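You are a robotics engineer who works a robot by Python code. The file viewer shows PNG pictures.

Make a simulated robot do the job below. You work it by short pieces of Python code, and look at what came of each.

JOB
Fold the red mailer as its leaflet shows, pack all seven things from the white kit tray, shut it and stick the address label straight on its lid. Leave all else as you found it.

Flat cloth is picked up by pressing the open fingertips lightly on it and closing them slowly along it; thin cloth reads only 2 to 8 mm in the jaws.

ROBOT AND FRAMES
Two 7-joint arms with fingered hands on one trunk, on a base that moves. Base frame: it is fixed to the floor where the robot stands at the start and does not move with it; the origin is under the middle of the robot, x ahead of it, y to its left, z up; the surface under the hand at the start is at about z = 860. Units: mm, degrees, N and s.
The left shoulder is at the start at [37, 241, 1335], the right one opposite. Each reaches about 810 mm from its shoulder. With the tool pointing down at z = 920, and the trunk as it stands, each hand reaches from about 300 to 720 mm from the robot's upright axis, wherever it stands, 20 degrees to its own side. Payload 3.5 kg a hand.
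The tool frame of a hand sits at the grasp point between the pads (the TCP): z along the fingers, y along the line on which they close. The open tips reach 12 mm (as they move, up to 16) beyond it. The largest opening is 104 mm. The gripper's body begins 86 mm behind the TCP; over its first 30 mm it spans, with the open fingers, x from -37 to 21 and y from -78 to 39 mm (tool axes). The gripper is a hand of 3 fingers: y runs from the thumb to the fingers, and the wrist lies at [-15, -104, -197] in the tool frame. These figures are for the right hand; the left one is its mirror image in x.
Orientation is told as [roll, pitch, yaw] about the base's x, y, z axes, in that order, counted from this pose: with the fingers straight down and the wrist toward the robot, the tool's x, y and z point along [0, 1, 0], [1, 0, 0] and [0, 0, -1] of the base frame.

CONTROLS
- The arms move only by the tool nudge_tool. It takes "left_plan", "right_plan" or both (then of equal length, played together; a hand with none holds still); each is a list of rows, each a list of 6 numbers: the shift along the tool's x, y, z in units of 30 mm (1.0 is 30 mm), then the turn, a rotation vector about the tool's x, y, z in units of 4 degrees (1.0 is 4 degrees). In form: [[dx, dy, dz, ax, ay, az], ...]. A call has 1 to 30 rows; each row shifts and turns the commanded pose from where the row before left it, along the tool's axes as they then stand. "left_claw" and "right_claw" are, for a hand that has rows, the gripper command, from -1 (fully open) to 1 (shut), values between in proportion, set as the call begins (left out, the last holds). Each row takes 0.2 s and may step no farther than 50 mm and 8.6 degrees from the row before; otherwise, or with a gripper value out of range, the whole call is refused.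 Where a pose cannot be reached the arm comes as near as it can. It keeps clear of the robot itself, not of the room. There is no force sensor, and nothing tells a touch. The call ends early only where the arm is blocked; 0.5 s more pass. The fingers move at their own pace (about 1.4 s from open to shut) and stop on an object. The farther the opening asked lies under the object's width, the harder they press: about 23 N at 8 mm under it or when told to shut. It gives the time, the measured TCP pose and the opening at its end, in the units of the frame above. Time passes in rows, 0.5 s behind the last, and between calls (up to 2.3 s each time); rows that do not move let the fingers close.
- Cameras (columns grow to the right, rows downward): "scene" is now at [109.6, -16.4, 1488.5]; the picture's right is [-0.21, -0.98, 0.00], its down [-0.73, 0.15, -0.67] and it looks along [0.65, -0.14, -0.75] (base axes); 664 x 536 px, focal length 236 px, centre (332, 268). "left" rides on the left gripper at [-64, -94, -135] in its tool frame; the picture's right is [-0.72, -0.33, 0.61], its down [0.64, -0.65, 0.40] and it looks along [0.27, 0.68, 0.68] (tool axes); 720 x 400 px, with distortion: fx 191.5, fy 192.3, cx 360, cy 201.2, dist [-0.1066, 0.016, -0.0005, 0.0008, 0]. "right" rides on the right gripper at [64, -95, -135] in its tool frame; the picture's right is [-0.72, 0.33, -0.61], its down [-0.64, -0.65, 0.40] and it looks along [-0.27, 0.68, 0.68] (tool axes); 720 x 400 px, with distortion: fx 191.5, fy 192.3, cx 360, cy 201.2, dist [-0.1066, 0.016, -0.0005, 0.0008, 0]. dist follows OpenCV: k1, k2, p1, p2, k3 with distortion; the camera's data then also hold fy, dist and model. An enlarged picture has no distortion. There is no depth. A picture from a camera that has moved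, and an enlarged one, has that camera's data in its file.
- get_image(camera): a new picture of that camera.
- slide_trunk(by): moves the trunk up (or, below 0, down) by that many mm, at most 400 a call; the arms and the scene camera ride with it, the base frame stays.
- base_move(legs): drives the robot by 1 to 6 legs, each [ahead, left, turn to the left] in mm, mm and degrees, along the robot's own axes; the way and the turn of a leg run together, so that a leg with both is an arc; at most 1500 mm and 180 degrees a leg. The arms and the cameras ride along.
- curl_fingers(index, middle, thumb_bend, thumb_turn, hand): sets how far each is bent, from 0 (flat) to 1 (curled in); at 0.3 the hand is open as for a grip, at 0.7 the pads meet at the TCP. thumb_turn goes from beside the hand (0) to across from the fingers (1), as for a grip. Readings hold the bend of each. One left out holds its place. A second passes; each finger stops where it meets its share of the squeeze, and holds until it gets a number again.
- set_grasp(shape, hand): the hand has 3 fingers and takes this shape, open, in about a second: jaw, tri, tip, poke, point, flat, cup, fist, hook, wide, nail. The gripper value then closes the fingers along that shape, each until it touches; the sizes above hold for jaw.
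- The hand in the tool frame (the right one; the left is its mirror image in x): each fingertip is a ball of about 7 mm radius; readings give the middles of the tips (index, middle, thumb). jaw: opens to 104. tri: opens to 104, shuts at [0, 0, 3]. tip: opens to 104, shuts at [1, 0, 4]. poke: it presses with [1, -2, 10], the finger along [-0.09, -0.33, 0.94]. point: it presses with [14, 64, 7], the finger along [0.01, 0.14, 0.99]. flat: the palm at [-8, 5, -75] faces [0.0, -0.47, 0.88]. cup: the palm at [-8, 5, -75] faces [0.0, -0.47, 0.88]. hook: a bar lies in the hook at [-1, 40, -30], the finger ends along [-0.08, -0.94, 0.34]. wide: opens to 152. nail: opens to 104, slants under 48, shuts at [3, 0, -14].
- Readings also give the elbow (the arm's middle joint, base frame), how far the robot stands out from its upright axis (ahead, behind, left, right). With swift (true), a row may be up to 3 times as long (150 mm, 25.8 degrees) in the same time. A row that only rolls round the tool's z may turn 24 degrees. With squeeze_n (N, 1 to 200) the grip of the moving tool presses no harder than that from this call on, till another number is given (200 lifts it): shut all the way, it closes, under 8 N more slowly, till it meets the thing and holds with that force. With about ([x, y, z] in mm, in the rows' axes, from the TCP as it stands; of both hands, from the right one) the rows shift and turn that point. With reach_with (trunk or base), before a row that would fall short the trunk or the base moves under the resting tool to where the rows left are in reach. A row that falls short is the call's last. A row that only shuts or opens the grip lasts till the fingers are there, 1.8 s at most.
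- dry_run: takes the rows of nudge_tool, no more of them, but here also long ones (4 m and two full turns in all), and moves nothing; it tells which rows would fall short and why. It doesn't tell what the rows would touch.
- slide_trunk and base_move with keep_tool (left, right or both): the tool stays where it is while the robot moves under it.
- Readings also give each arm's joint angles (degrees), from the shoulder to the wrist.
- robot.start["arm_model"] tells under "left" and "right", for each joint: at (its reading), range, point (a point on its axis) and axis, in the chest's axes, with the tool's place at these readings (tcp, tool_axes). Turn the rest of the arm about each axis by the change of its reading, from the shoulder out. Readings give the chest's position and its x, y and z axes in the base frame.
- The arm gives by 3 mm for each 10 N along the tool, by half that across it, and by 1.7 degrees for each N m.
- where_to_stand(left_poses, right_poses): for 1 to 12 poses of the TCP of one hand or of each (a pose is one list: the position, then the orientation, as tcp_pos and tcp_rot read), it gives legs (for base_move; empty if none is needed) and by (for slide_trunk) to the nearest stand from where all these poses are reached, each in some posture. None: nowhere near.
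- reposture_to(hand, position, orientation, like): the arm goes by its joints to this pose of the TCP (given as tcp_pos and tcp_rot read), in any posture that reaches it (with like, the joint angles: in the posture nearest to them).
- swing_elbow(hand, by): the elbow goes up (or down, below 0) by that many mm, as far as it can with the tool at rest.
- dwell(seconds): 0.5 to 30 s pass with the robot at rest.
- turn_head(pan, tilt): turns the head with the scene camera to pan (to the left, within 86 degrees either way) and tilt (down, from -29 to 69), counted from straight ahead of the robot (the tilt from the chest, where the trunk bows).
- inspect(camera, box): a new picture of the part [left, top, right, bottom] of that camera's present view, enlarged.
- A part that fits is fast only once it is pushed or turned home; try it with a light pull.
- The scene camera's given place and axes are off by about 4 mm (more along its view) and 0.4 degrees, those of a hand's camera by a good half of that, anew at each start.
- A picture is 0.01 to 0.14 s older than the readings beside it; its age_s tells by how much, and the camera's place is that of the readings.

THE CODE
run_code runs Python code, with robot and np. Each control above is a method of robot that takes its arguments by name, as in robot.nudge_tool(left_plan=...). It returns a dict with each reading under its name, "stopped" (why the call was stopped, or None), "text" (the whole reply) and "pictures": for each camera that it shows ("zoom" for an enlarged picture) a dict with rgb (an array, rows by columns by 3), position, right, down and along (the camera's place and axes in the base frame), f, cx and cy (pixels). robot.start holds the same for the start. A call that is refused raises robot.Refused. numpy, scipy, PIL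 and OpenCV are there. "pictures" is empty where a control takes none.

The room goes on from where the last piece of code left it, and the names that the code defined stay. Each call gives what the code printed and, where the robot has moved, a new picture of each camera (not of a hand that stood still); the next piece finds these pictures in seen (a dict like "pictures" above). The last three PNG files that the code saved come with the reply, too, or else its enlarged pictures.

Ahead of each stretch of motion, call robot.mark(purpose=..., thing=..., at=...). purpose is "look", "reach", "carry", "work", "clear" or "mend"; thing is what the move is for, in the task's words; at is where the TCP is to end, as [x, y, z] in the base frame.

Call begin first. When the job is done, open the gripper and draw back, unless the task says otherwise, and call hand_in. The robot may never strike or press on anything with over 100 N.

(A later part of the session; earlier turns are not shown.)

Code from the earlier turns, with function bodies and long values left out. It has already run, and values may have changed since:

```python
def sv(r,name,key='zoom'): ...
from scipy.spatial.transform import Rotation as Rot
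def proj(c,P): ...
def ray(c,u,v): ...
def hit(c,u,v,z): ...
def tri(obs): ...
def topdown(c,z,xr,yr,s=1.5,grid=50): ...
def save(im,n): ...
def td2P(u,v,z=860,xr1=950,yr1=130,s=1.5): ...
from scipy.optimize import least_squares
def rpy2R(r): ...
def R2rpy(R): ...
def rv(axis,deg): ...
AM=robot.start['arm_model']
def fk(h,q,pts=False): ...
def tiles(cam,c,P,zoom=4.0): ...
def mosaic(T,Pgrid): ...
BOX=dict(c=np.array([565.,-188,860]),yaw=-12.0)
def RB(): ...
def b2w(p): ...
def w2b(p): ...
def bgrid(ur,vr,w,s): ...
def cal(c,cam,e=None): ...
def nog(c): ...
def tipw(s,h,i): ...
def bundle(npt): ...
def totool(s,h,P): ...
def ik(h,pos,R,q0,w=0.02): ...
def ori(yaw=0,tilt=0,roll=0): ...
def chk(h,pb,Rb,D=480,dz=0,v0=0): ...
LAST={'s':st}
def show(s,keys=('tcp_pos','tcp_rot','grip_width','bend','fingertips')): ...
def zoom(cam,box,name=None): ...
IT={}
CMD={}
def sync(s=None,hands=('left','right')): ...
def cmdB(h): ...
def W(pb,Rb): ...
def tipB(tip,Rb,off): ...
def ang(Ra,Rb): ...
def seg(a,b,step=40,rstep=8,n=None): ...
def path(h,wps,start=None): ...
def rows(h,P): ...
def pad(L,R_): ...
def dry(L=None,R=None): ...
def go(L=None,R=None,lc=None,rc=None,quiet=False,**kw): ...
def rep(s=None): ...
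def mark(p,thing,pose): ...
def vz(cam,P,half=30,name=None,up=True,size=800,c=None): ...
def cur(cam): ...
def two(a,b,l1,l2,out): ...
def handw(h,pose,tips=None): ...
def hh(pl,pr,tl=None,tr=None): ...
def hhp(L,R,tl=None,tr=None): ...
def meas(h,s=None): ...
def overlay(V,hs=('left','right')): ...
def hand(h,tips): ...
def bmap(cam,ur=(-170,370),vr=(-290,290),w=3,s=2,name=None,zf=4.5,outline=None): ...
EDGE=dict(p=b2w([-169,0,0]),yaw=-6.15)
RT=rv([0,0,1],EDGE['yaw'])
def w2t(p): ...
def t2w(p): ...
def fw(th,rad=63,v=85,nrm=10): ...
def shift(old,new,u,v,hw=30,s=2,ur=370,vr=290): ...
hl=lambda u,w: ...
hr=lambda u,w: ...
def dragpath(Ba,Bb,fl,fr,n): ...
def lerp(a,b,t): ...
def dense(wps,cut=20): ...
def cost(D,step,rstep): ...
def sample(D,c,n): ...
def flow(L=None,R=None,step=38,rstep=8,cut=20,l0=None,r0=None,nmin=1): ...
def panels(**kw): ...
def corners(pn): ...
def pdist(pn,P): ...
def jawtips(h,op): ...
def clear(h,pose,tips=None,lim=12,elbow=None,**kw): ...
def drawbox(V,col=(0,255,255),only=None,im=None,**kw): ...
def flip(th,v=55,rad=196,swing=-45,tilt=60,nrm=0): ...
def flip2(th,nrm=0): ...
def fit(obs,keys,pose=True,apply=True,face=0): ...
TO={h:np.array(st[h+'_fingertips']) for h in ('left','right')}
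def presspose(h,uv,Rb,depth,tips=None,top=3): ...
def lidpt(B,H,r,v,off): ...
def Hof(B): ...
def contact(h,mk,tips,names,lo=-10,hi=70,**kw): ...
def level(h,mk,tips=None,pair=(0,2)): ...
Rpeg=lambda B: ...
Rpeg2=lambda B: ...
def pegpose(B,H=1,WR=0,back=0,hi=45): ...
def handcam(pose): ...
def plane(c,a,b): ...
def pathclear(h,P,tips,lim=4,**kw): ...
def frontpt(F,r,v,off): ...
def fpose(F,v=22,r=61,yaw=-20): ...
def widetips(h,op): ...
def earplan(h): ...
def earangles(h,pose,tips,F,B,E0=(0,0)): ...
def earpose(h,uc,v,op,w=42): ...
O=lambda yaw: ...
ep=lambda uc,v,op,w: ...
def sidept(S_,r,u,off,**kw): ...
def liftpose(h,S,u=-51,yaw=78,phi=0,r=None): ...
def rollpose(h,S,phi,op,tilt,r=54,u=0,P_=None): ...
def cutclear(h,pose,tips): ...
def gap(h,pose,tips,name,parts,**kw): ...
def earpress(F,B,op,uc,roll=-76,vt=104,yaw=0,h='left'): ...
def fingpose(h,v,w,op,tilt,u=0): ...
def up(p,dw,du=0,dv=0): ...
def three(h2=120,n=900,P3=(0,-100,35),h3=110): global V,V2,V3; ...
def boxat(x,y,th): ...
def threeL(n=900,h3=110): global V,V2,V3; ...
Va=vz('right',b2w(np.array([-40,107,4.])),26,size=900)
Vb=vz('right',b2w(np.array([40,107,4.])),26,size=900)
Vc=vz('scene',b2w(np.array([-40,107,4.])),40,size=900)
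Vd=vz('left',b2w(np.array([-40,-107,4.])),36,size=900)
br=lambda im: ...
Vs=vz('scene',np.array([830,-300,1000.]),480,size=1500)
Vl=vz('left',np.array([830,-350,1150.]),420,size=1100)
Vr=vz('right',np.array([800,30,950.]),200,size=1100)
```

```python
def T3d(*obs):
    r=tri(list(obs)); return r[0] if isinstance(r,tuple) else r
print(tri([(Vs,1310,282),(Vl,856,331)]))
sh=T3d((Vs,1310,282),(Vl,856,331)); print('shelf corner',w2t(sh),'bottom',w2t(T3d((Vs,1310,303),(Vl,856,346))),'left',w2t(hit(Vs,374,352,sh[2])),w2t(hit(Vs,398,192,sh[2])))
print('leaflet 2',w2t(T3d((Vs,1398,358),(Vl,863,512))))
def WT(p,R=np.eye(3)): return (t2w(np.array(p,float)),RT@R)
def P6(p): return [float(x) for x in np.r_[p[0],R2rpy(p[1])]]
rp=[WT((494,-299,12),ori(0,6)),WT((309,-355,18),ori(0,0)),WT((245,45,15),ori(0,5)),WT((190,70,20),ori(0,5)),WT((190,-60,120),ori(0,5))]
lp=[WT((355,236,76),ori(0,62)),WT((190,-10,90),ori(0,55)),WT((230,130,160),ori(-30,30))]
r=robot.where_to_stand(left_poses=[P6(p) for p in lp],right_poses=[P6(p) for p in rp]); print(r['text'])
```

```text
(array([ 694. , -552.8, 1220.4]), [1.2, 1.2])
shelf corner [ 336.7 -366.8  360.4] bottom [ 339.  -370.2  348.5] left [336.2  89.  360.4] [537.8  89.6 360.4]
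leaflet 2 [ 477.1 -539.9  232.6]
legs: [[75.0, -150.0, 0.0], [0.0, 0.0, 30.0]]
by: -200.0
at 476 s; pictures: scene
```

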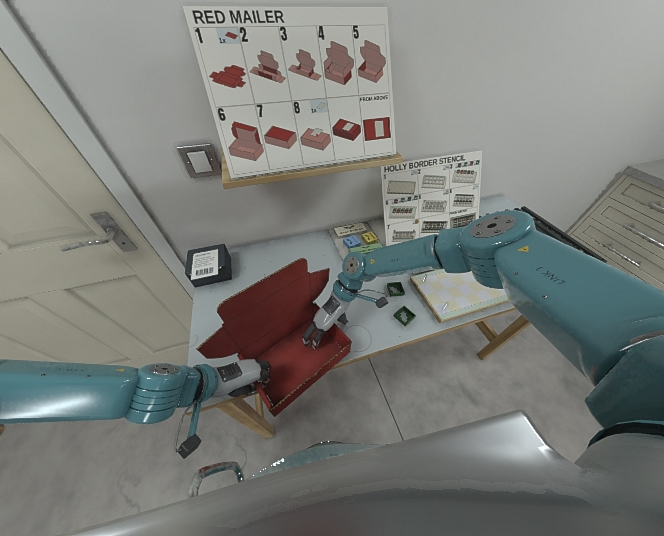

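```python
def chkT(h,p,Rt,xb,yb,hd=0,dz=0,q0=None):
    Cz=rv([0,0,1],hd); Cx=Cz@rv([0,1,0],2.7); cp=np.array([xb,yb,0])+Cz@np.array([12,0,0])+[0,0,475+dz]
    q,e,a=ik(h,Cx.T@(np.array(p,float)-cp),Cx.T@Rt,np.array([25,25,0,90,0,-30,0.]) if q0 is None else q0)
    return q.round(0).astype(int).tolist(),round(e,1),round(a,1)
xc,yc=215,-15
tests=[('right','stencil',(494,-299,14),ori(0,4)),('right','brown',(309,-355,18),ori(0,0)),('right','boxL',(xc+20,yc+35,15),ori(0,4)),('right','potL',(xc-38,yc+55,20),ori(0,0)),('right','hook',(xc+70,yc-50,230),ori(5,78)),('right','wing',(xc+80,yc-130,130),ori(0,0,76)),('left','wing',(xc+80,yc+130,130),ori(0,0,-76)),('left','label',(355,236,76),ori(0,62)),('left','labelon',(xc-50,yc-20,90),ori(0,55))]
for xb,yb,dz in ((-190,-70,0),(-190,-70,-120),(-170,-70,-60),(-150,-70,0)):
    print(xb,yb,dz)
    for h,n,p,Rt_ in tests: print('  ',h,n,chkT(h,p,Rt_,xb,yb,0,dz))
print(robot.start['text'][:900])
```

```text
-190 -70 0
   right stencil ([60, 3, -29, 11, 22, -25, 7], np.float64(12.3), np.float64(1.9))
   right brown ([14, 15, -5, 90, 13, -63, 6], np.float64(0.0), np.float64(0.0))
   right boxL ([11, -23, -36, 74, -41, -64, 45], np.float64(0.0), np.float64(0.0))
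   right potL ([6, -23, -43, 80, -41, -72, 46], np.float64(0.0), np.float64(0.0))
   right hook ([-10, -22, -19, 94, -3, 28, -24], np.float64(0.0), np.float64(0.0))
   right wing ([11, -1, 7, 85, 74, -60, 1], np.float64(0.0), np.float64(0.0))
   left wing ([15, 4, 22, 78, 77, -75, -4], np.float64(0.0), np.float64(0.0))
   left label ([3, 12, -1, 74, 6, 25, 6], np.float64(0.0), np.float64(0.0))
   left labelon ([-5, 14, -61, 100, -96, -62, 98], np.float64(0.0), np.float64(0.0))
-190 -70 -120
   right stencil ([55, 2, -5, 47, 4, -58, 2], np.float64(0.0), np.float64(0.0))
   right brown ([20, 19, -4, 107, 16, -85, 9], np.float64(0.0), np.float64(0.0))
   right boxL ([17, -23, -42, 92, -34, -86, 37], np.float64(0.0), np.float64(0.0))
   right potL ([15, -23, -50, 96, -34, -96, 42], np.float64(0.0), np.float64(0.0))
   right hook ([15, 4, -51, 114, -85, -45, 74], np.float64(0.0), np.float64(0.0))
   right wing ([14, 7, 0, 105, 67, -61, 30], np.float64(0.0), np.float64(0.0))
   left wing ([15, 13, 14, 99, 79, -72, 21], np.float64(0.0), np.float64(0.0))
   left label ([-1, 14, 3, 102, 7, 0, 7], np.float64(0.0), np.float64(0.0))
   left labelon ([-12, 10, -55, 125, -86, -55, 69], np.float64(0.0), np.float64(0.0))
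-170 -70 -60
   right stencil ([48, 2, -5, 47, 4, -51, 3], np.float64(0.0), np.float64(0.0))
   right brown ([12, 18, -4, 105, 15, -75, 9], np.float64(0.0), np.float64(0.0))
   right boxL ([8, -23, -41, 88, -40, -75, 39], np.float64(0.0), np.float64(0.0))
   right potL ([4, -23, -48, 93, -40, -83, 42], np.float64(0.0), np.float64(0.0))
   right hook ([-14, -23, -25, 108, 2, 18, -33], np.float64(0.0), np.float64(0.0))
   right wing ([7, 5, 1, 101, 71, -58, 18], np.float64(0.0), np.float64(0.0))
   left wing ([10, 10, 17, 94, 80, -72, 10], np.float64(0.0), np.float64(0.0))
   left label ([-4, 13, 2, 93, 7, 12, 6], np.float64(0.0), np.float64(0.0))
   left labelon ([-8, 16, -62, 115, -92, -63, 85], np.float64(0.0), np.float64(0.0))
-150 -70 0
   right stencil ([44, 2, -5, 41, 3, -42, 2], np.float64(0.0), np.float64(0.0))
   right brown ([6, 17, -5, 100, 13, -65, 8], np.float64(0.0), np.float64(0.0))
   right boxL ([3, -23, -38, 82, -45, -64, 43], np.float64(0.0), np.float64(0.0))
   right potL ([-3, -23, -45, 86, -46, -71, 46], np.float64(0.0), np.float64(0.0))
   right hook ([-17, -21, -23, 100, -3, 29, -25], np.float64(0.0), np.float64(0.0))
   right wing ([3, 0, 5, 94, 75, -59, 3], np.float64(0.0), np.float64(0.0))
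   left wing ([7, 5, 21, 87, 81, -74, -2], np.float64(0.0), np.float64(0.0))
   left label ([-5, 12, 1, 82, 6, 25, 6], np.float64(0.0), np.float64(0.0))
   left labelon ([-6, 18, -69, 102, -96, -70, 98], np.float64(0.0), np.float64(0.0))
t: 0.0
left_tcp_pos: [420.8, 150.7, 1094.7]
left_tcp_rot: [-0.1, 0.0, 0.0]
left_grip_width: 103.6
left_shape: jaw
left_bend: [0.3, 0.3, 0.3, 0.97]
left_fingertips: [[-7.0, 58.3, 2.7], [10.0, 59.6, 3.2], [0.4, -58.7, 1.9]]
left_joint angles: [22.5, -4.2, -14.5, 131.1, -9.1, -115.1, 8.9]
left_elbow: [165.8, 210.8, 1059.7]
right_tcp_pos: [442.6, -248.1, 1118.7]
right_tcp_rot: [0.0, 0.0, 0.0]
right_grip_width: 103.5
right_shape: jaw
right_bend: [0.3, 0.3, 0.3, 0.97]
right_fingertips: [[6.6, 57.6, 2.5], [-10.8, 58.6, 4.6], [-0.1, -59.0, 1.8]]
right_joint angles: [29.2, 21.2, -7.3, 128.7, 21.0, -113.4, 20.3]
right_elbow: [186.6, -346.3, 1094.5]
trunk travel left (down, up): [-430.0, 324.0]
robot x, y, heading: [0.6, -2.1, -0.2]
stands out: [520.0, 240.0, 297.0, 410.0]
chest position: [17.8, -0.2, 1335.3]
chest axes: [[0.9989, 0.0, -0.0473], [0.0, 1.0, 0.0], [0.0473, 0.0, 0.9989]]
head pan, til
at 476 s; pictures: none, as the robot has not moved
```

```python
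s=LAST['s']; print(s['robot x, y, heading'] if 'robot x, y, heading' in s else [k for k in s])
bx,by,bh=s['robot x, y, heading']
NB=t2w(np.array([-165,-55,0.])); nh=-6.15
Qb=rv([0,0,1],bh-nh)
def before(p): return (np.array([bx,by,0])+Qb@(p[0]-[NB[0],NB[1],0]),Qb@p[1])
BT=boxat(215,-20,0); B0=dict(BOX)
c1=before((BT['c'],np.eye(3)))[0]; B1=dict(c=c1,yaw=BT['yaw']+bh-nh); print(w2t(c1),B1['yaw']+6.15)
pinL=cmdB('left'); BOX.update(B1); Lt=W(pinL[0],pinL[1]); BOX.update(B0)
Rpre=before(WT((335,-300,115),ori(0,0)))
mR=meas('right')
_,R=flow(R=[up(mR,50,dv=-8),W((-8,-122,108),ori(78,0)),(W((-20,-215,122),np.eye(3))[0],lerp(mR,Rpre,.5)[1]),Rpre],step=36,cut=25)
Lc,_=flow(L=[Lt],step=12,rstep=3.2); L=[CMD['left']]*4+Lc
L,R=pad(L,R); print(len(L),len(Lc))
for i,(a,b) in enumerate(zip(L,R)):
    f=np.clip((i-3)/len(Lc),0,1); BOX.update(c=B0['c']*(1-f)+B1['c']*f,yaw=B0['yaw']*(1-f)+B1['yaw']*f)
    print(i,w2b(b[0]).round(0),clear('right',b,TO['right'],lim=15))
BOX.update(B0)
dry(L=L,R=R)
d=rv([0,0,1],-bh)@np.array([NB[0]-bx,NB[1]-by,0]); print(d,nh-bh)
```

```text
[96.7, -87.0, -11.6]
[74.5 31.1  0. ] -5.449999999999999
17 9
0 [  -3. -110.   38.] {}
1 [  -4. -115.   71.] {}
2 [  -7. -124.  100.] {}
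3 [ -10. -137.  109.] {}
4 [  -7. -152.  112.] {}
5 [  -3. -167.  115.] {}
6 [   4. -183.  117.] {}
7 [  12. -198.  119.] {'wingR:middle': 6.2, 'wingR:middletip': 6.2}
8 [  22. -211.  120.] {'wingR:index': 3.8, 'wingR:indextip': 3.8, 'wingR:middle': 5.4, 'wingR:middletip': 5.4}
9 [  35. -223.  121.] {'wingR:index': 5.3, 'wingR:indextip': 5.3}
10 [  51. -233.  120.] {}
11 [  68. -240.  120.] {}
12 [  87. -246.  119.] {}
13 [  95. -255.  118.] {}
14 [ 103. -263.  117.] {}
15 [ 112. -272.  116.] {}
16 [ 120. -280.  115.] {}
right hand would fall short: row 16, 17 (row 16: joint 5, 7 at its end (1 is at the shoulder); short by 7.0 mm and 6.0 degrees; another posture of the arm reaches the last pose; with reach_with the robot looks for a place from which the rows are in reach)
left fingertips at the last pose, as now bent (base frame): [[490.0, -31.0, 886.0], [506.0, -36.0, 887.0], [499.0, -13.0, 888.0]]
right fingertips at the last pose, as now bent (base frame): [[588.0, -433.0, 969.0], [595.0, -451.0, 971.0], [479.0, -416.0, 972.0]]
[149.7 -73.5   0. ] 5.449999999999999
at 476 s; pictures: scene
```

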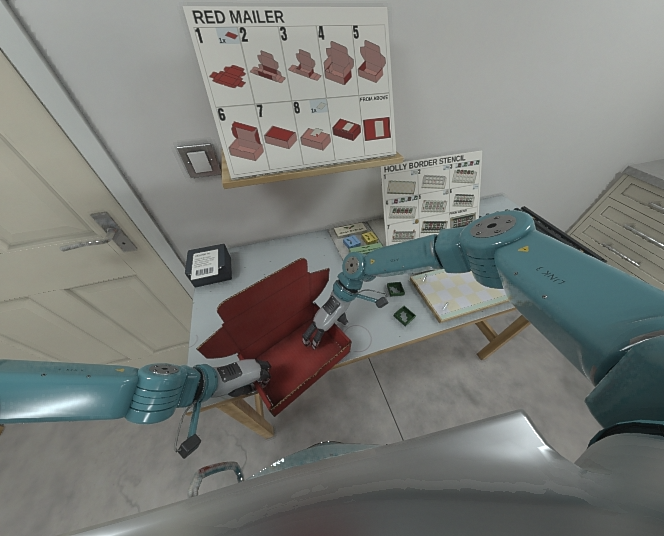

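```python
def dr(L=None,R=None,**kw):
    a={}
    if L: a['left_plan']=rows('left',L)
    if R: a['right_plan']=rows('right',R)
    return robot.dry_run(**a,**kw)['text'].split('\n')[0]
def WW(pb,yawT,tilt,roll=0): return (b2w(pb),RT@ori(yawT,tilt,roll))
for t1,y1,t2,y2 in ((-8,85,-16,55),(-10,90,-25,60),(0,75,-12,45),(-15,95,-30,70)):
    _,R=flow(R=[up(mR,50,dv=-8),WW((-10,-124,108),100,0),WW((-35,-175,118),y1,t1),WW((-30,-235,122),y2,t2),Rpre],step=36,cut=25)
    print(t1,y1,t2,y2,len(R),dr(R=R))
```

```text
-8 85 -16 55 17 right hand would fall short: row 16, 17 (row 16: joint 5, 7 at its end (1 is at the shoulder); short by 7.0 mm and 7.0 degrees; another posture of the arm reaches the last pose; with reach_with the robot looks for a place from which the rows are in reach)
-10 90 -25 60 18 right hand would fall short: row 17, 18 (row 17: joint 5, 7 at its end (1 is at the shoulder); short by 7.0 mm and 8.0 degrees; another posture of the arm reaches the last pose; with reach_with the robot looks for a place from which the rows are in reach)
0 75 -12 45 17 right hand would fall short: row 16, 17 (row 16: joint 5, 7 at its end (1 is at the shoulder); short by 9.0 mm and 7.0 degrees; another posture of the arm reaches the last pose; with reach_with the robot looks for a place from which the rows are in reach)
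-15 95 -30 70 19 right hand would fall short: row 18, 19 (row 18: joint 5, 7 at its end (1 is at the shoulder); short by 6.0 mm and 7.0 degrees; another posture of the arm reaches the last pose; with reach_with the robot looks for a place from which the rows are in reach)
at 476 s; pictures: scene
```

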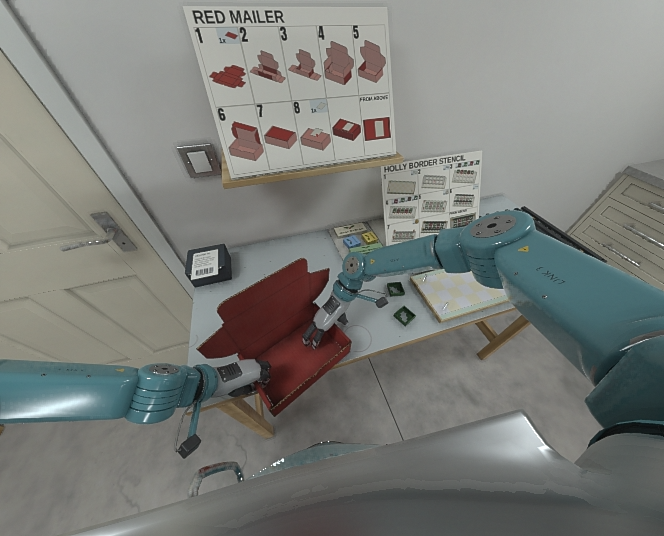

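```python
Rm=WT((75,-262,135),ori(72,0))
_,R=flow(R=[up(mR,50,dv=-8),WW((-12,-124,108),104,0),Rm],step=30,rstep=6,cut=25)
Lc,_=flow(L=[Lt],step=12,rstep=3.4); L=[CMD['left']]*3+Lc
L,R=pad(L,R); print(len(L),len(Lc))
for i,(a,b) in enumerate(zip(L,R)):
    f=np.clip((i-2)/len(Lc),0,1); BOX.update(c=B0['c']*(1-f)+B1['c']*f,yaw=B0['yaw']*(1-f)+B1['yaw']*f)
    print(i,w2b(b[0]).round(0),clear('right',b,TO['right'],lim=15))
BOX.update(B0)
t=dr(L,R); print(t)
if t.startswith('every'):
    mark('carry','mailer, back onto the table',Lt); s=go(L=L,R=R,quiet=True); BOX.update(B1); rep()
    V=vz('scene',b2w(np.array([0,-20,60.])),270,size=1200); save(drawbox(V),'a.png')
```

```text
12 9
0 [  -3. -109.   33.] {}
1 [  -4. -114.   62.] {}
2 [  -9. -120.   90.] {}
3 [ -14. -139.  110.] {}
4 [ -20. -167.  115.] {}
5 [ -22. -197.  120.] {}
6 [ -21. -227.  125.] {}
7 [ -17. -258.  130.] {}
8 [ -10. -288.  135.] {}
9 [   3. -290.  135.] {}
10 [  15. -291.  135.] {}
11 [  28. -292.  135.] {}
every row is in reach
t 479.1 stopped None
L B [  0.1 118.2  28.2] rpy [ -0.3  -0.1 -90.1] err [ 1.1 -1.8 -0.8] [-0.1  0.3 -0.1] w 9.1 wide [0.59, 0.59, 0.7, 1.0] q [  91   34 -142   93  -19   17   81]
   tips [[-7.2, 21.5, 2.5], [10.6, 22.2, 2.2], [-1.5, 4.4, 2.5]] B [[-7.2, 96.7, 25.8], [10.6, 95.9, 26.0], [-1.5, 113.7, 25.7]]
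R B [  29.  -294.3  134.6] rpy [ 0.1  0.1 77.4] err [ 0.7 -2.5 -0.4] [-0.1  0.1 -0.1] w 103.1 wide [0.31, 0.3, 0.3, 0.97] q [  99   61 -127  100  -52   35  113]
   tips [[6.3, 56.9, 3.1], [-11.1, 59.2, 3.8], [-0.1, -60.3, 1.7]] B [[35.2, -237.4, 131.4], [52.7, -238.9, 130.7], [15.9, -353.1, 133.0]]
at 479 s; pictures: scene, right, left, a.png
```

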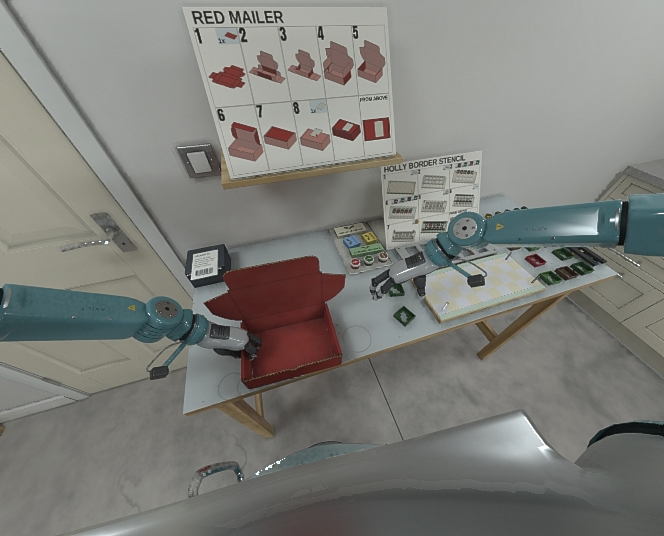

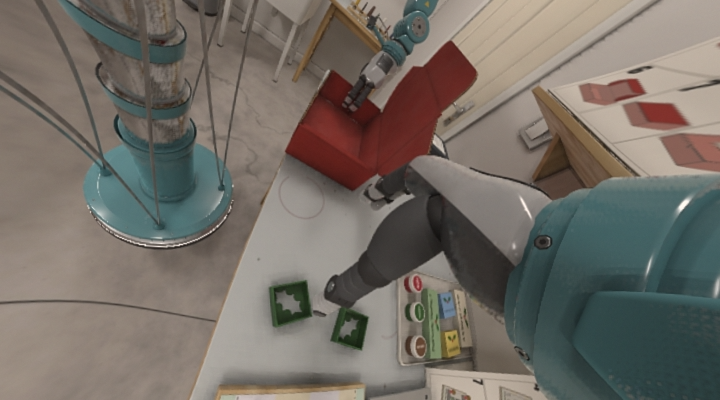

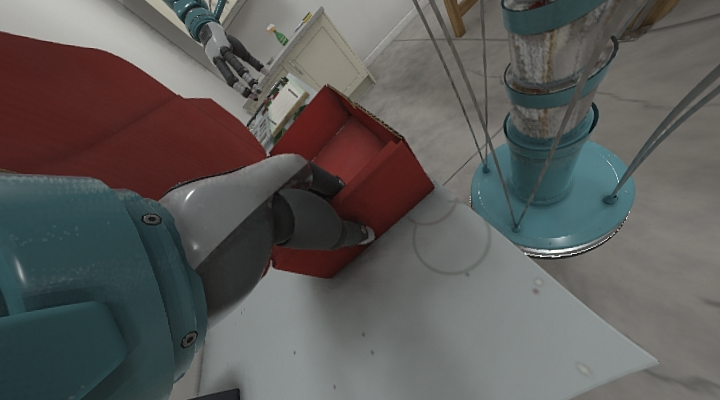

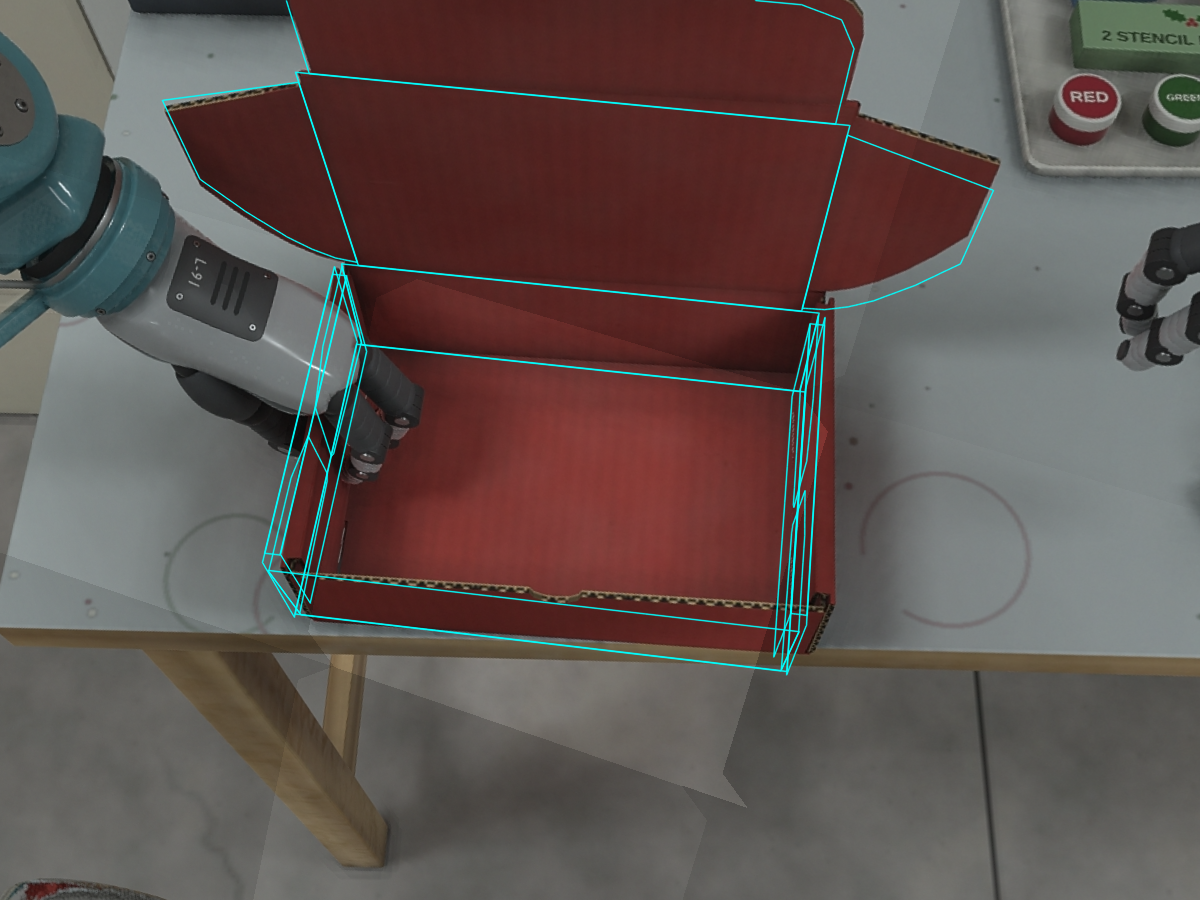

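```python
Tr1=vz('right',t2w(np.array([420,-305,15.])),170,size=1400); save(Tr1['rgb'],'a.png')
s=LAST['s']; CP=np.array(s['chest position']); CA=np.array(s['chest axes']).T
def ikw(h,pose,q0,s=None):
    s=s or LAST['s']; CP=np.array(s['chest position']); CA=np.array(s['chest axes']).T
    return ik(h,CA.T@(pose[0]-CP),CA.T@pose[1],np.array(q0,float))
def fkw(h,q,s=None):
    s=s or LAST['s']; CP=np.array(s['chest position']); CA=np.array(s['chest axes']).T
    p,Rt_=fk(h,q); return (CA@p+CP,CA@Rt_)
q0=np.array(s['right_joint angles']); q1,e,a=ikw('right',Rpre,[25,20,-15,85,10,-60,10]); print(q0,q1.round(0),e,a)
for t in np.linspace(0,1,11):
    p=fkw('right',q0*(1-t)+q1*t); nm,P,r=handw('right',p,TO['right']); Pt=w2t(P)
    print(round(t,1),w2t(p[0]).round(0),R2rpy(RT.T@p[1]).round(0),'low',(Pt[:,2]-r).min().round(0),'xmax',(Pt[:,0]+r).max().round(0),clear('right',p,TO['right'],lim=30))
```

```text
[  98.9   60.9 -126.6  100.2  -52.5   35.3  113. ] [ 21.  19. -13. 104.  13. -81.  17.] 0.003758795821980813 0.0004523812952627465
0.0 [  74. -264.  135.] [-0.  0. 72.] low 123.0 xmax 112.0 {}
0.1 [ 132. -190.  166.] [-11. -13.  74.] low 143.0 xmax 166.0 {'wingR:index': 1.6, 'wingR:indextip': 1.6, 'wingR:middle': 19.3, 'wingR:middletip': 19.3}
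0.2 [ 180. -129.  209.] [-21. -25.  75.] low 174.0 xmax 212.0 {}
0.3 [221. -90. 255.] [-29. -35.  73.] low 211.0 xmax 253.0 {}
0.4 [255. -77. 295.] [-33. -44.  66.] low 244.0 xmax 289.0 {}
0.5 [282. -91. 317.] [-31. -50.  53.] low 263.0 xmax 321.0 {}
0.6 [ 298. -123.  315.] [-22. -50.  34.] low 260.0 xmax 343.0 {}
0.7 [ 298. -165.  286.] [-13. -44.  16.] low 236.0 xmax 351.0 {}
0.8 [ 277. -206.  237.] [ -7. -32.   4.] low 196.0 xmax 336.0 {}
0.9 [ 233. -239.  176.] [ -4. -17.  -3.] low 148.0 xmax 297.0 {}
1.0 [ 167. -259.  115.] [ 0. -0. -5.] low 103.0 xmax 235.0 {}
at 479 s; pictures: a.png
```

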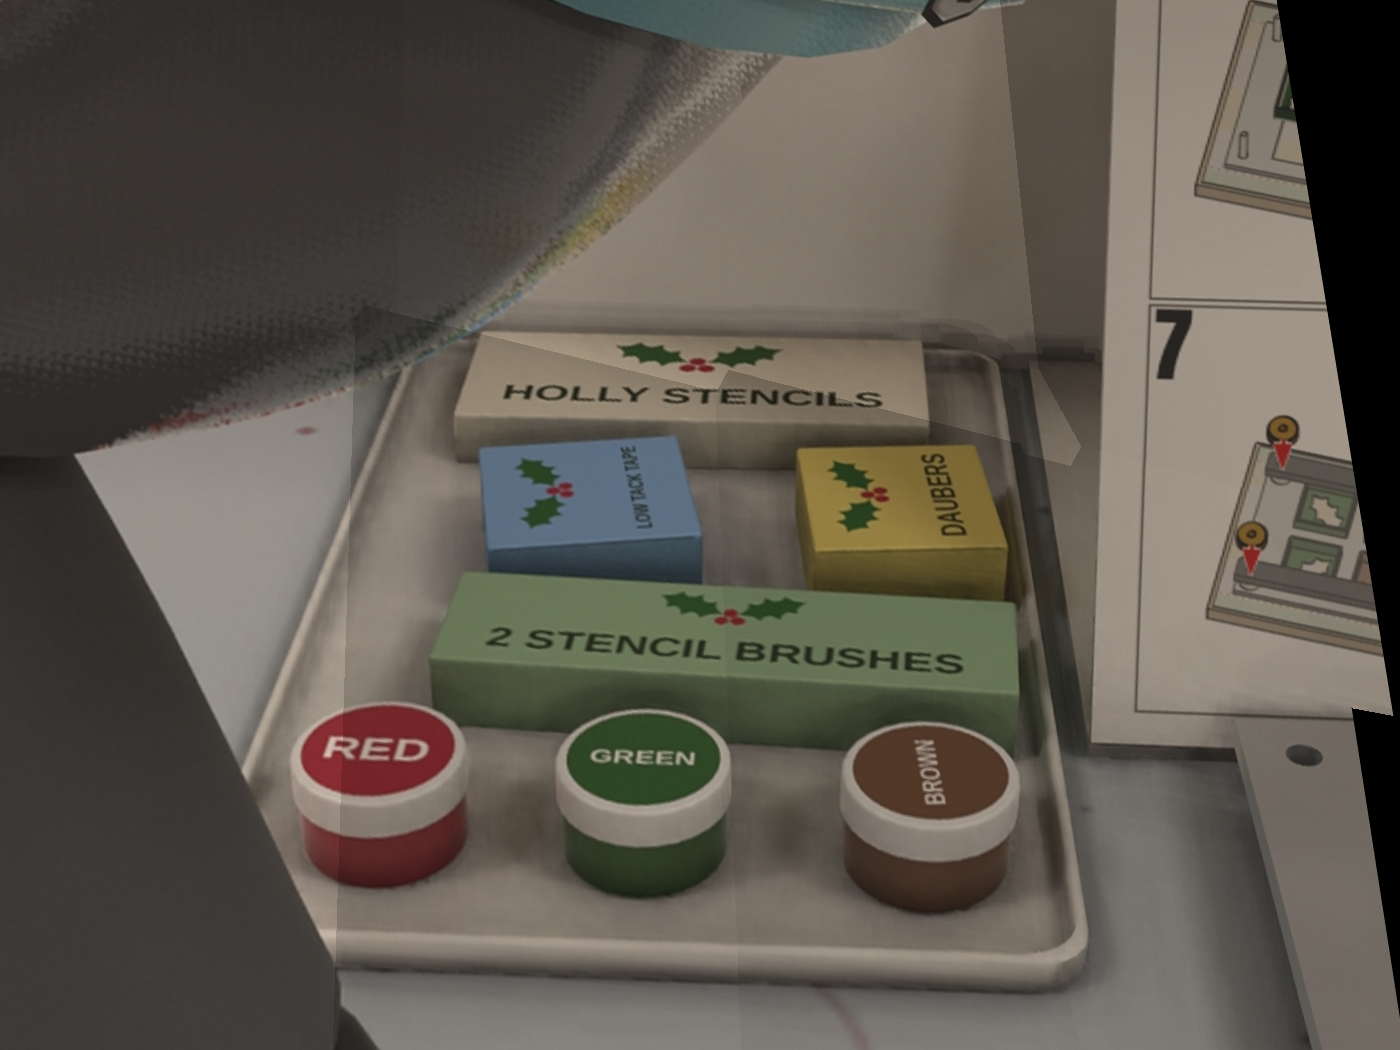

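```python
def ikq3(h,pose,q3,qs):
    s=LAST['s']; CP=np.array(s['chest position']); CA=np.array(s['chest axes']).T
    pos=CA.T@(pose[0]-CP); R_=CA.T@pose[1]; lo,hi=np.array(AM[h]['range']).T
    def res(q):
        p,Rt_=fk(h,q); return np.r_[p-pos,Rot.from_matrix(Rt_@R_.T).as_rotvec()*200,(q[2]-q3)*1.0]
    r=least_squares(res,np.clip(qs,lo+1,hi-1),bounds=(lo,hi),max_nfev=80); return r.x,np.linalg.norm(r.fun)
out=[]
for pos in ((167,-259,115),(120,-280,125),(90,-260,130)):
  for yaw in (-5,10,25):
    for q3 in (-130,-110,-90,-70,-50):
        pz=WT(pos,ori(yaw,0)); q1,e=ikq3('right',pz,q3,np.array([60,60,q3,100,-30,-40,60.]))
        if e>1 or q1[5]>-10: continue
        Ps=[fkw('right',q0*(1-t)+q1*t) for t in np.linspace(0,1,11)]; X=np.array([w2t(p[0]) for p in Ps])
        a,b=X[0],X[-1]; dev=max(np.linalg.norm(x-(a+(b-a)*np.clip((x-a)@(b-a)/((b-a)@(b-a)),0,1))) for x in X)
        out.append((round(dev),pos,yaw,q1.round(0).tolist(),X[:,1].max().round(0),X[:,2].min().round(0),X[:,2].max().round(0)))
for o in sorted(out)[:14]: print(o)
```

```text
(74, (167, -259, 115), 25, [98.0, 50.0, -130.0, 97.0, 60.0, -20.0, 40.0], np.float64(-210.0), np.float64(115.0), np.float64(173.0))
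(77, (167, -259, 115), 10, [98.0, 48.0, -130.0, 102.0, 41.0, -31.0, 72.0], np.float64(-205.0), np.float64(115.0), np.float64(171.0))
(85, (167, -259, 115), -5, [98.0, 45.0, -130.0, 104.0, 36.0, -44.0, 92.0], np.float64(-197.0), np.float64(115.0), np.float64(173.0))
(86, (120, -280, 125), 25, [100.0, 60.0, -130.0, 108.0, 55.0, -23.0, 40.0], np.float64(-218.0), np.float64(125.0), np.float64(181.0))
(87, (90, -260, 130), 25, [100.0, 63.0, -130.0, 116.0, 44.0, -28.0, 50.0], np.float64(-208.0), np.float64(130.0), np.float64(183.0))
(87, (167, -259, 115), 25, [84.0, 54.0, -110.0, 97.0, 63.0, -29.0, 28.0], np.float64(-212.0), np.float64(115.0), np.float64(186.0))
(89, (167, -259, 115), 10, [84.0, 54.0, -110.0, 102.0, 44.0, -39.0, 58.0], np.float64(-205.0), np.float64(115.0), np.float64(185.0))
(90, (120, -280, 125), 10, [99.0, 59.0, -130.0, 112.0, 37.0, -35.0, 71.0], np.float64(-212.0), np.float64(125.0), np.float64(179.0))
(93, (90, -260, 130), 10, [99.0, 61.0, -130.0, 121.0, 31.0, -41.0, 76.0], np.float64(-200.0), np.float64(130.0), np.float64(182.0))
(97, (167, -259, 115), -5, [84.0, 51.0, -110.0, 104.0, 36.0, -51.0, 79.0], np.float64(-199.0), np.float64(115.0), np.float64(187.0))
(99, (120, -280, 125), 25, [84.0, 64.0, -110.0, 108.0, 58.0, -31.0, 30.0], np.float64(-215.0), np.float64(125.0), np.float64(190.0))
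(101, (90, -260, 130), 25, [84.0, 67.0, -110.0, 116.0, 49.0, -34.0, 39.0], np.float64(-206.0), np.float64(130.0), np.float64(191.0))
(101, (120, -280, 125), -5, [99.0, 56.0, -130.0, 115.0, 31.0, -48.0, 90.0], np.float64(-203.0), np.float64(125.0), np.float64(181.0))
(102, (120, -280, 125), 10, [84.0, 63.0, -110.0, 112.0, 40.0, -40.0, 59.0], np.float64(-210.0), np.float64(125.0), np.float64(189.0))
at 479 s; pictures: none, as the robot has not moved
```

```python
obs=[(V,'front',(68.7,112.7),(287,572)),(V,'front',(68.7,-112.7),(824,609)),(V,'wingL',(59.5,117.5),(166,108)),(V,'wingR',(59.5,117.5),(999,162)),(V,'wingR',(0,138),(858,117)),(V,'outerR',(0,-75.3),(808,652)),(V,'outerR',(69.5,75.3,-1.5),(833,299)),(V,'back',(69,112.7),(338,266))]
fit(obs,['F','H']); print(w2t(BOX['c']),BOX['yaw']+6.15)
for pos,yaw,q3 in (((167,-259,115),-5,-130),((167,-295,115),-5,-130),((167,-295,115),-5,-110),((167,-295,115),-5,-90),((150,-310,120),-5,-100)):
    pz=WT(pos,ori(yaw,0)); q1,e=ikq3('right',pz,q3,np.array([60,60,q3,100,-30,-40,60.]))
    Ps=[fkw('right',q0*(1-t)+q1*t) for t in np.linspace(0,1,21)]
    top=max((w2t(handw('right',p,TO['right'])[1])[:,0]+handw('right',p,TO['right'])[2]).max() for p in Ps)
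    print(pos,q3,q1.round(0),pathclear('right',Ps,TO['right'],lim=60),'xmax',round(top))
```

```text
shift [ 4.9 -5.7  2.9] {'F': 86.7, 'H': 6.8} res [1.2 0.6 0.3 0.8 1.8 0.9 0.5 3.1]
[78.9 25.   0. ] -2.557671414688997
(167, -259, 115) -130 [  98.   45. -130.  104.   36.  -44.   92.] {'wingR:index': (14.7, 4), 'wingR:indextip': (13.6, 4), 'wingR:middle': (29.7, 4), 'wingR:middletip': (26.5, 4)} xmax 266
(167, -295, 115) -130 [  98.   50. -130.  102.   37.  -40.   86.] {'wingR:index': (22.8, 4), 'wingR:indextip': (21.8, 4), 'wingR:middle': (37.0, 4), 'wingR:middletip': (33.4, 4)} xmax 266
(167, -295, 115) -110 [  84.   55. -110.  102.   39.  -46.   73.] {'wingR:index': (22.8, 4), 'wingR:indextip': (21.9, 4), 'wingR:middle': (36.8, 3), 'wingR:middletip': (32.8, 3)} xmax 280
(167, -295, 115) -90 [ 69.  57. -90. 102.  38. -52.  64.] {'wingR:index': (20.0, 3), 'wingR:indextip': (19.0, 3), 'wingR:middle': (33.2, 3), 'wingR:middletip': (29.9, 3)} xmax 292
(150, -310, 120) -100 [  76.   61. -100.  106.   38.  -49.   68.] {'wingR:index': (23.0, 4), 'wingR:indextip': (21.2, 4), 'wingR:middle': (35.7, 3), 'wingR:middletip': (31.6, 3)} xmax 274
at 479 s; pictures: none, as the robot has not moved
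```

```python
pz=WT((167,-295,115),ori(-5.45,0)); q1,e=ikq3('right',pz,-90,np.array([60,60,-90,100,-30,-40,60.]))
mark('reach','things in the white kit tray',pz)
s=robot.reposture_to(hand='right',position=[float(x) for x in pz[0]],orientation=[float(x) for x in R2rpy(pz[1])],like=[float(x) for x in q1]); LAST['s']=s
CMD['right']=pz; rep(); print(s['right_elbow'])
```

```text
t 481.7 stopped None
L B [  1.9 125.8  29.2] rpy [ -0.2   0.  -93. ] err [1.5 0.  0.2] [ 0.   0.2 -0.1] w 9.6 wide [0.59, 0.6, 0.7, 1.0] q [  92   34 -142   93  -19   17   81]
   tips [[-7.2, 21.5, 2.5], [10.4, 22.0, 2.4], [-0.9, 3.4, 1.7]] B [[-6.4, 104.7, 26.7], [11.1, 103.3, 26.8], [0.8, 122.5, 27.5]]
R B [ 103.  -315.4  115.6] rpy [ 0.1 -0.2 -2.9] err [0.7 0.3 0.6] [ 0.1 -0.2  0. ] w 103.1 wide [0.31, 0.3, 0.3, 0.97] q [ 66  57 -87 103  37 -53  64]
   tips [[6.3, 56.9, 3.1], [-11.1, 59.2, 3.8], [-0.1, -60.3, 1.7]] B [[160.1, -312.0, 112.7], [161.5, -329.5, 112.0], [42.7, -312.5, 113.7]]
[199.7, -592.3, 1255.2]
at 482 s; pictures: scene, right
```

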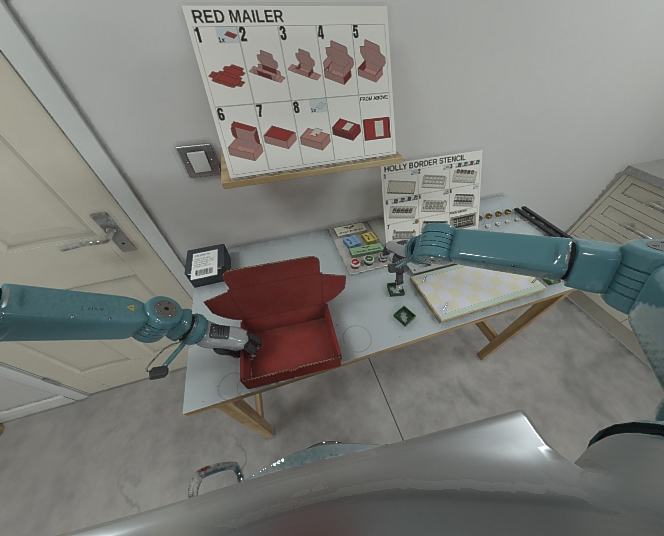

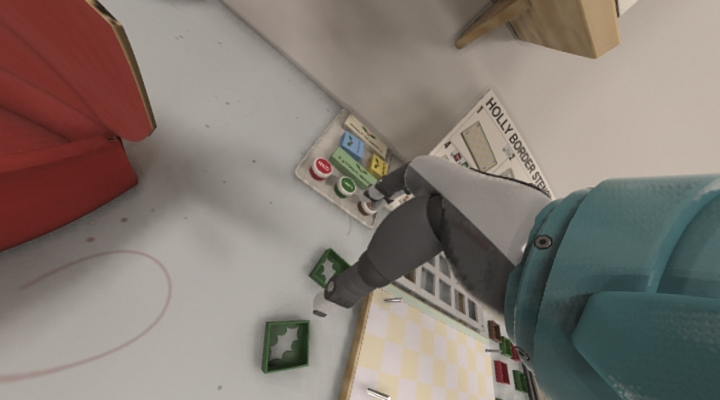

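```python
Tr2=vz('right',t2w(np.array([420,-305,15.])),170,size=1400)
s0=LAST['s']; leg=rv([0,0,1],-2.72)@d
relL=(w2b(meas('left')[0]),RB().T@meas('left')[1]); yawL0=s0['left_tcp_rot'][2]
BOXold=dict(BOX); posL0=meas('left')[0]
robot.mark(purpose='carry',thing='mailer, onto the table beside the kit tray',at=[float(x) for x in t2w(np.array([215,104,29.]))])
s=robot.base_move(legs=[[float(leg[0]),float(leg[1]),5.45]]); LAST['s']=s; sync(); print(s['stopped'],s['robot x, y, heading'],w2t(np.r_[s['robot x, y, heading'][:2],860]),s['stands out'])
dy=s['left_tcp_rot'][2]-yawL0; c=meas('left')[0]+rv([0,0,1],dy)@(BOXold['c']-posL0); BOX.update(c=np.array([c[0],c[1],860.]),yaw=BOXold['yaw']+dy); rep()
V=vz('scene',b2w(np.array([0,-20,60.])),270,size=1200); save(drawbox(V),'a.png')
Tr3=vz('right',t2w(np.array([420,-305,15.])),170,size=1400); save(Tr3['rgb'],'b.png'); save(Tr2['rgb'],'c.png')
```

```text
None [224.4, -185.6, -6.1] [-169.5  -52.     0. ] [588.0, 240.0, 469.0, 546.0]
t 483.0 stopped None
L B [  1.9 125.8  28.3] rpy [ -0.4   0.1 -93. ] err [0. 0. 0.] [0. 0. 0.] w 10.0 wide [0.6, 0.6, 0.7, 1.0] q [  92   34 -142   93  -19   17   81]
   tips [[-6.0, 21.3, 2.6], [11.1, 21.6, 2.2], [0.1, 3.3, 1.5]] B [[-5.2, 104.9, 25.7], [11.8, 103.7, 26.0], [1.8, 122.5, 26.8]]
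R B [ 104.5 -315.   113.4] rpy [ 0.2  0.  -2.8] err [0. 0. 0.] [0. 0. 0.] w 103.1 wide [0.31, 0.3, 0.3, 0.97] q [ 67  57 -87 103  38 -53  64]
   tips [[6.3, 56.9, 3.1], [-11.1, 59.2, 3.8], [-0.1, -60.3, 1.7]] B [[161.6, -311.4, 110.3], [163.1, -328.9, 109.6], [44.3, -312.1, 111.7]]
at 483 s; pictures: scene, right, left, a.png, b.png, c.png
```

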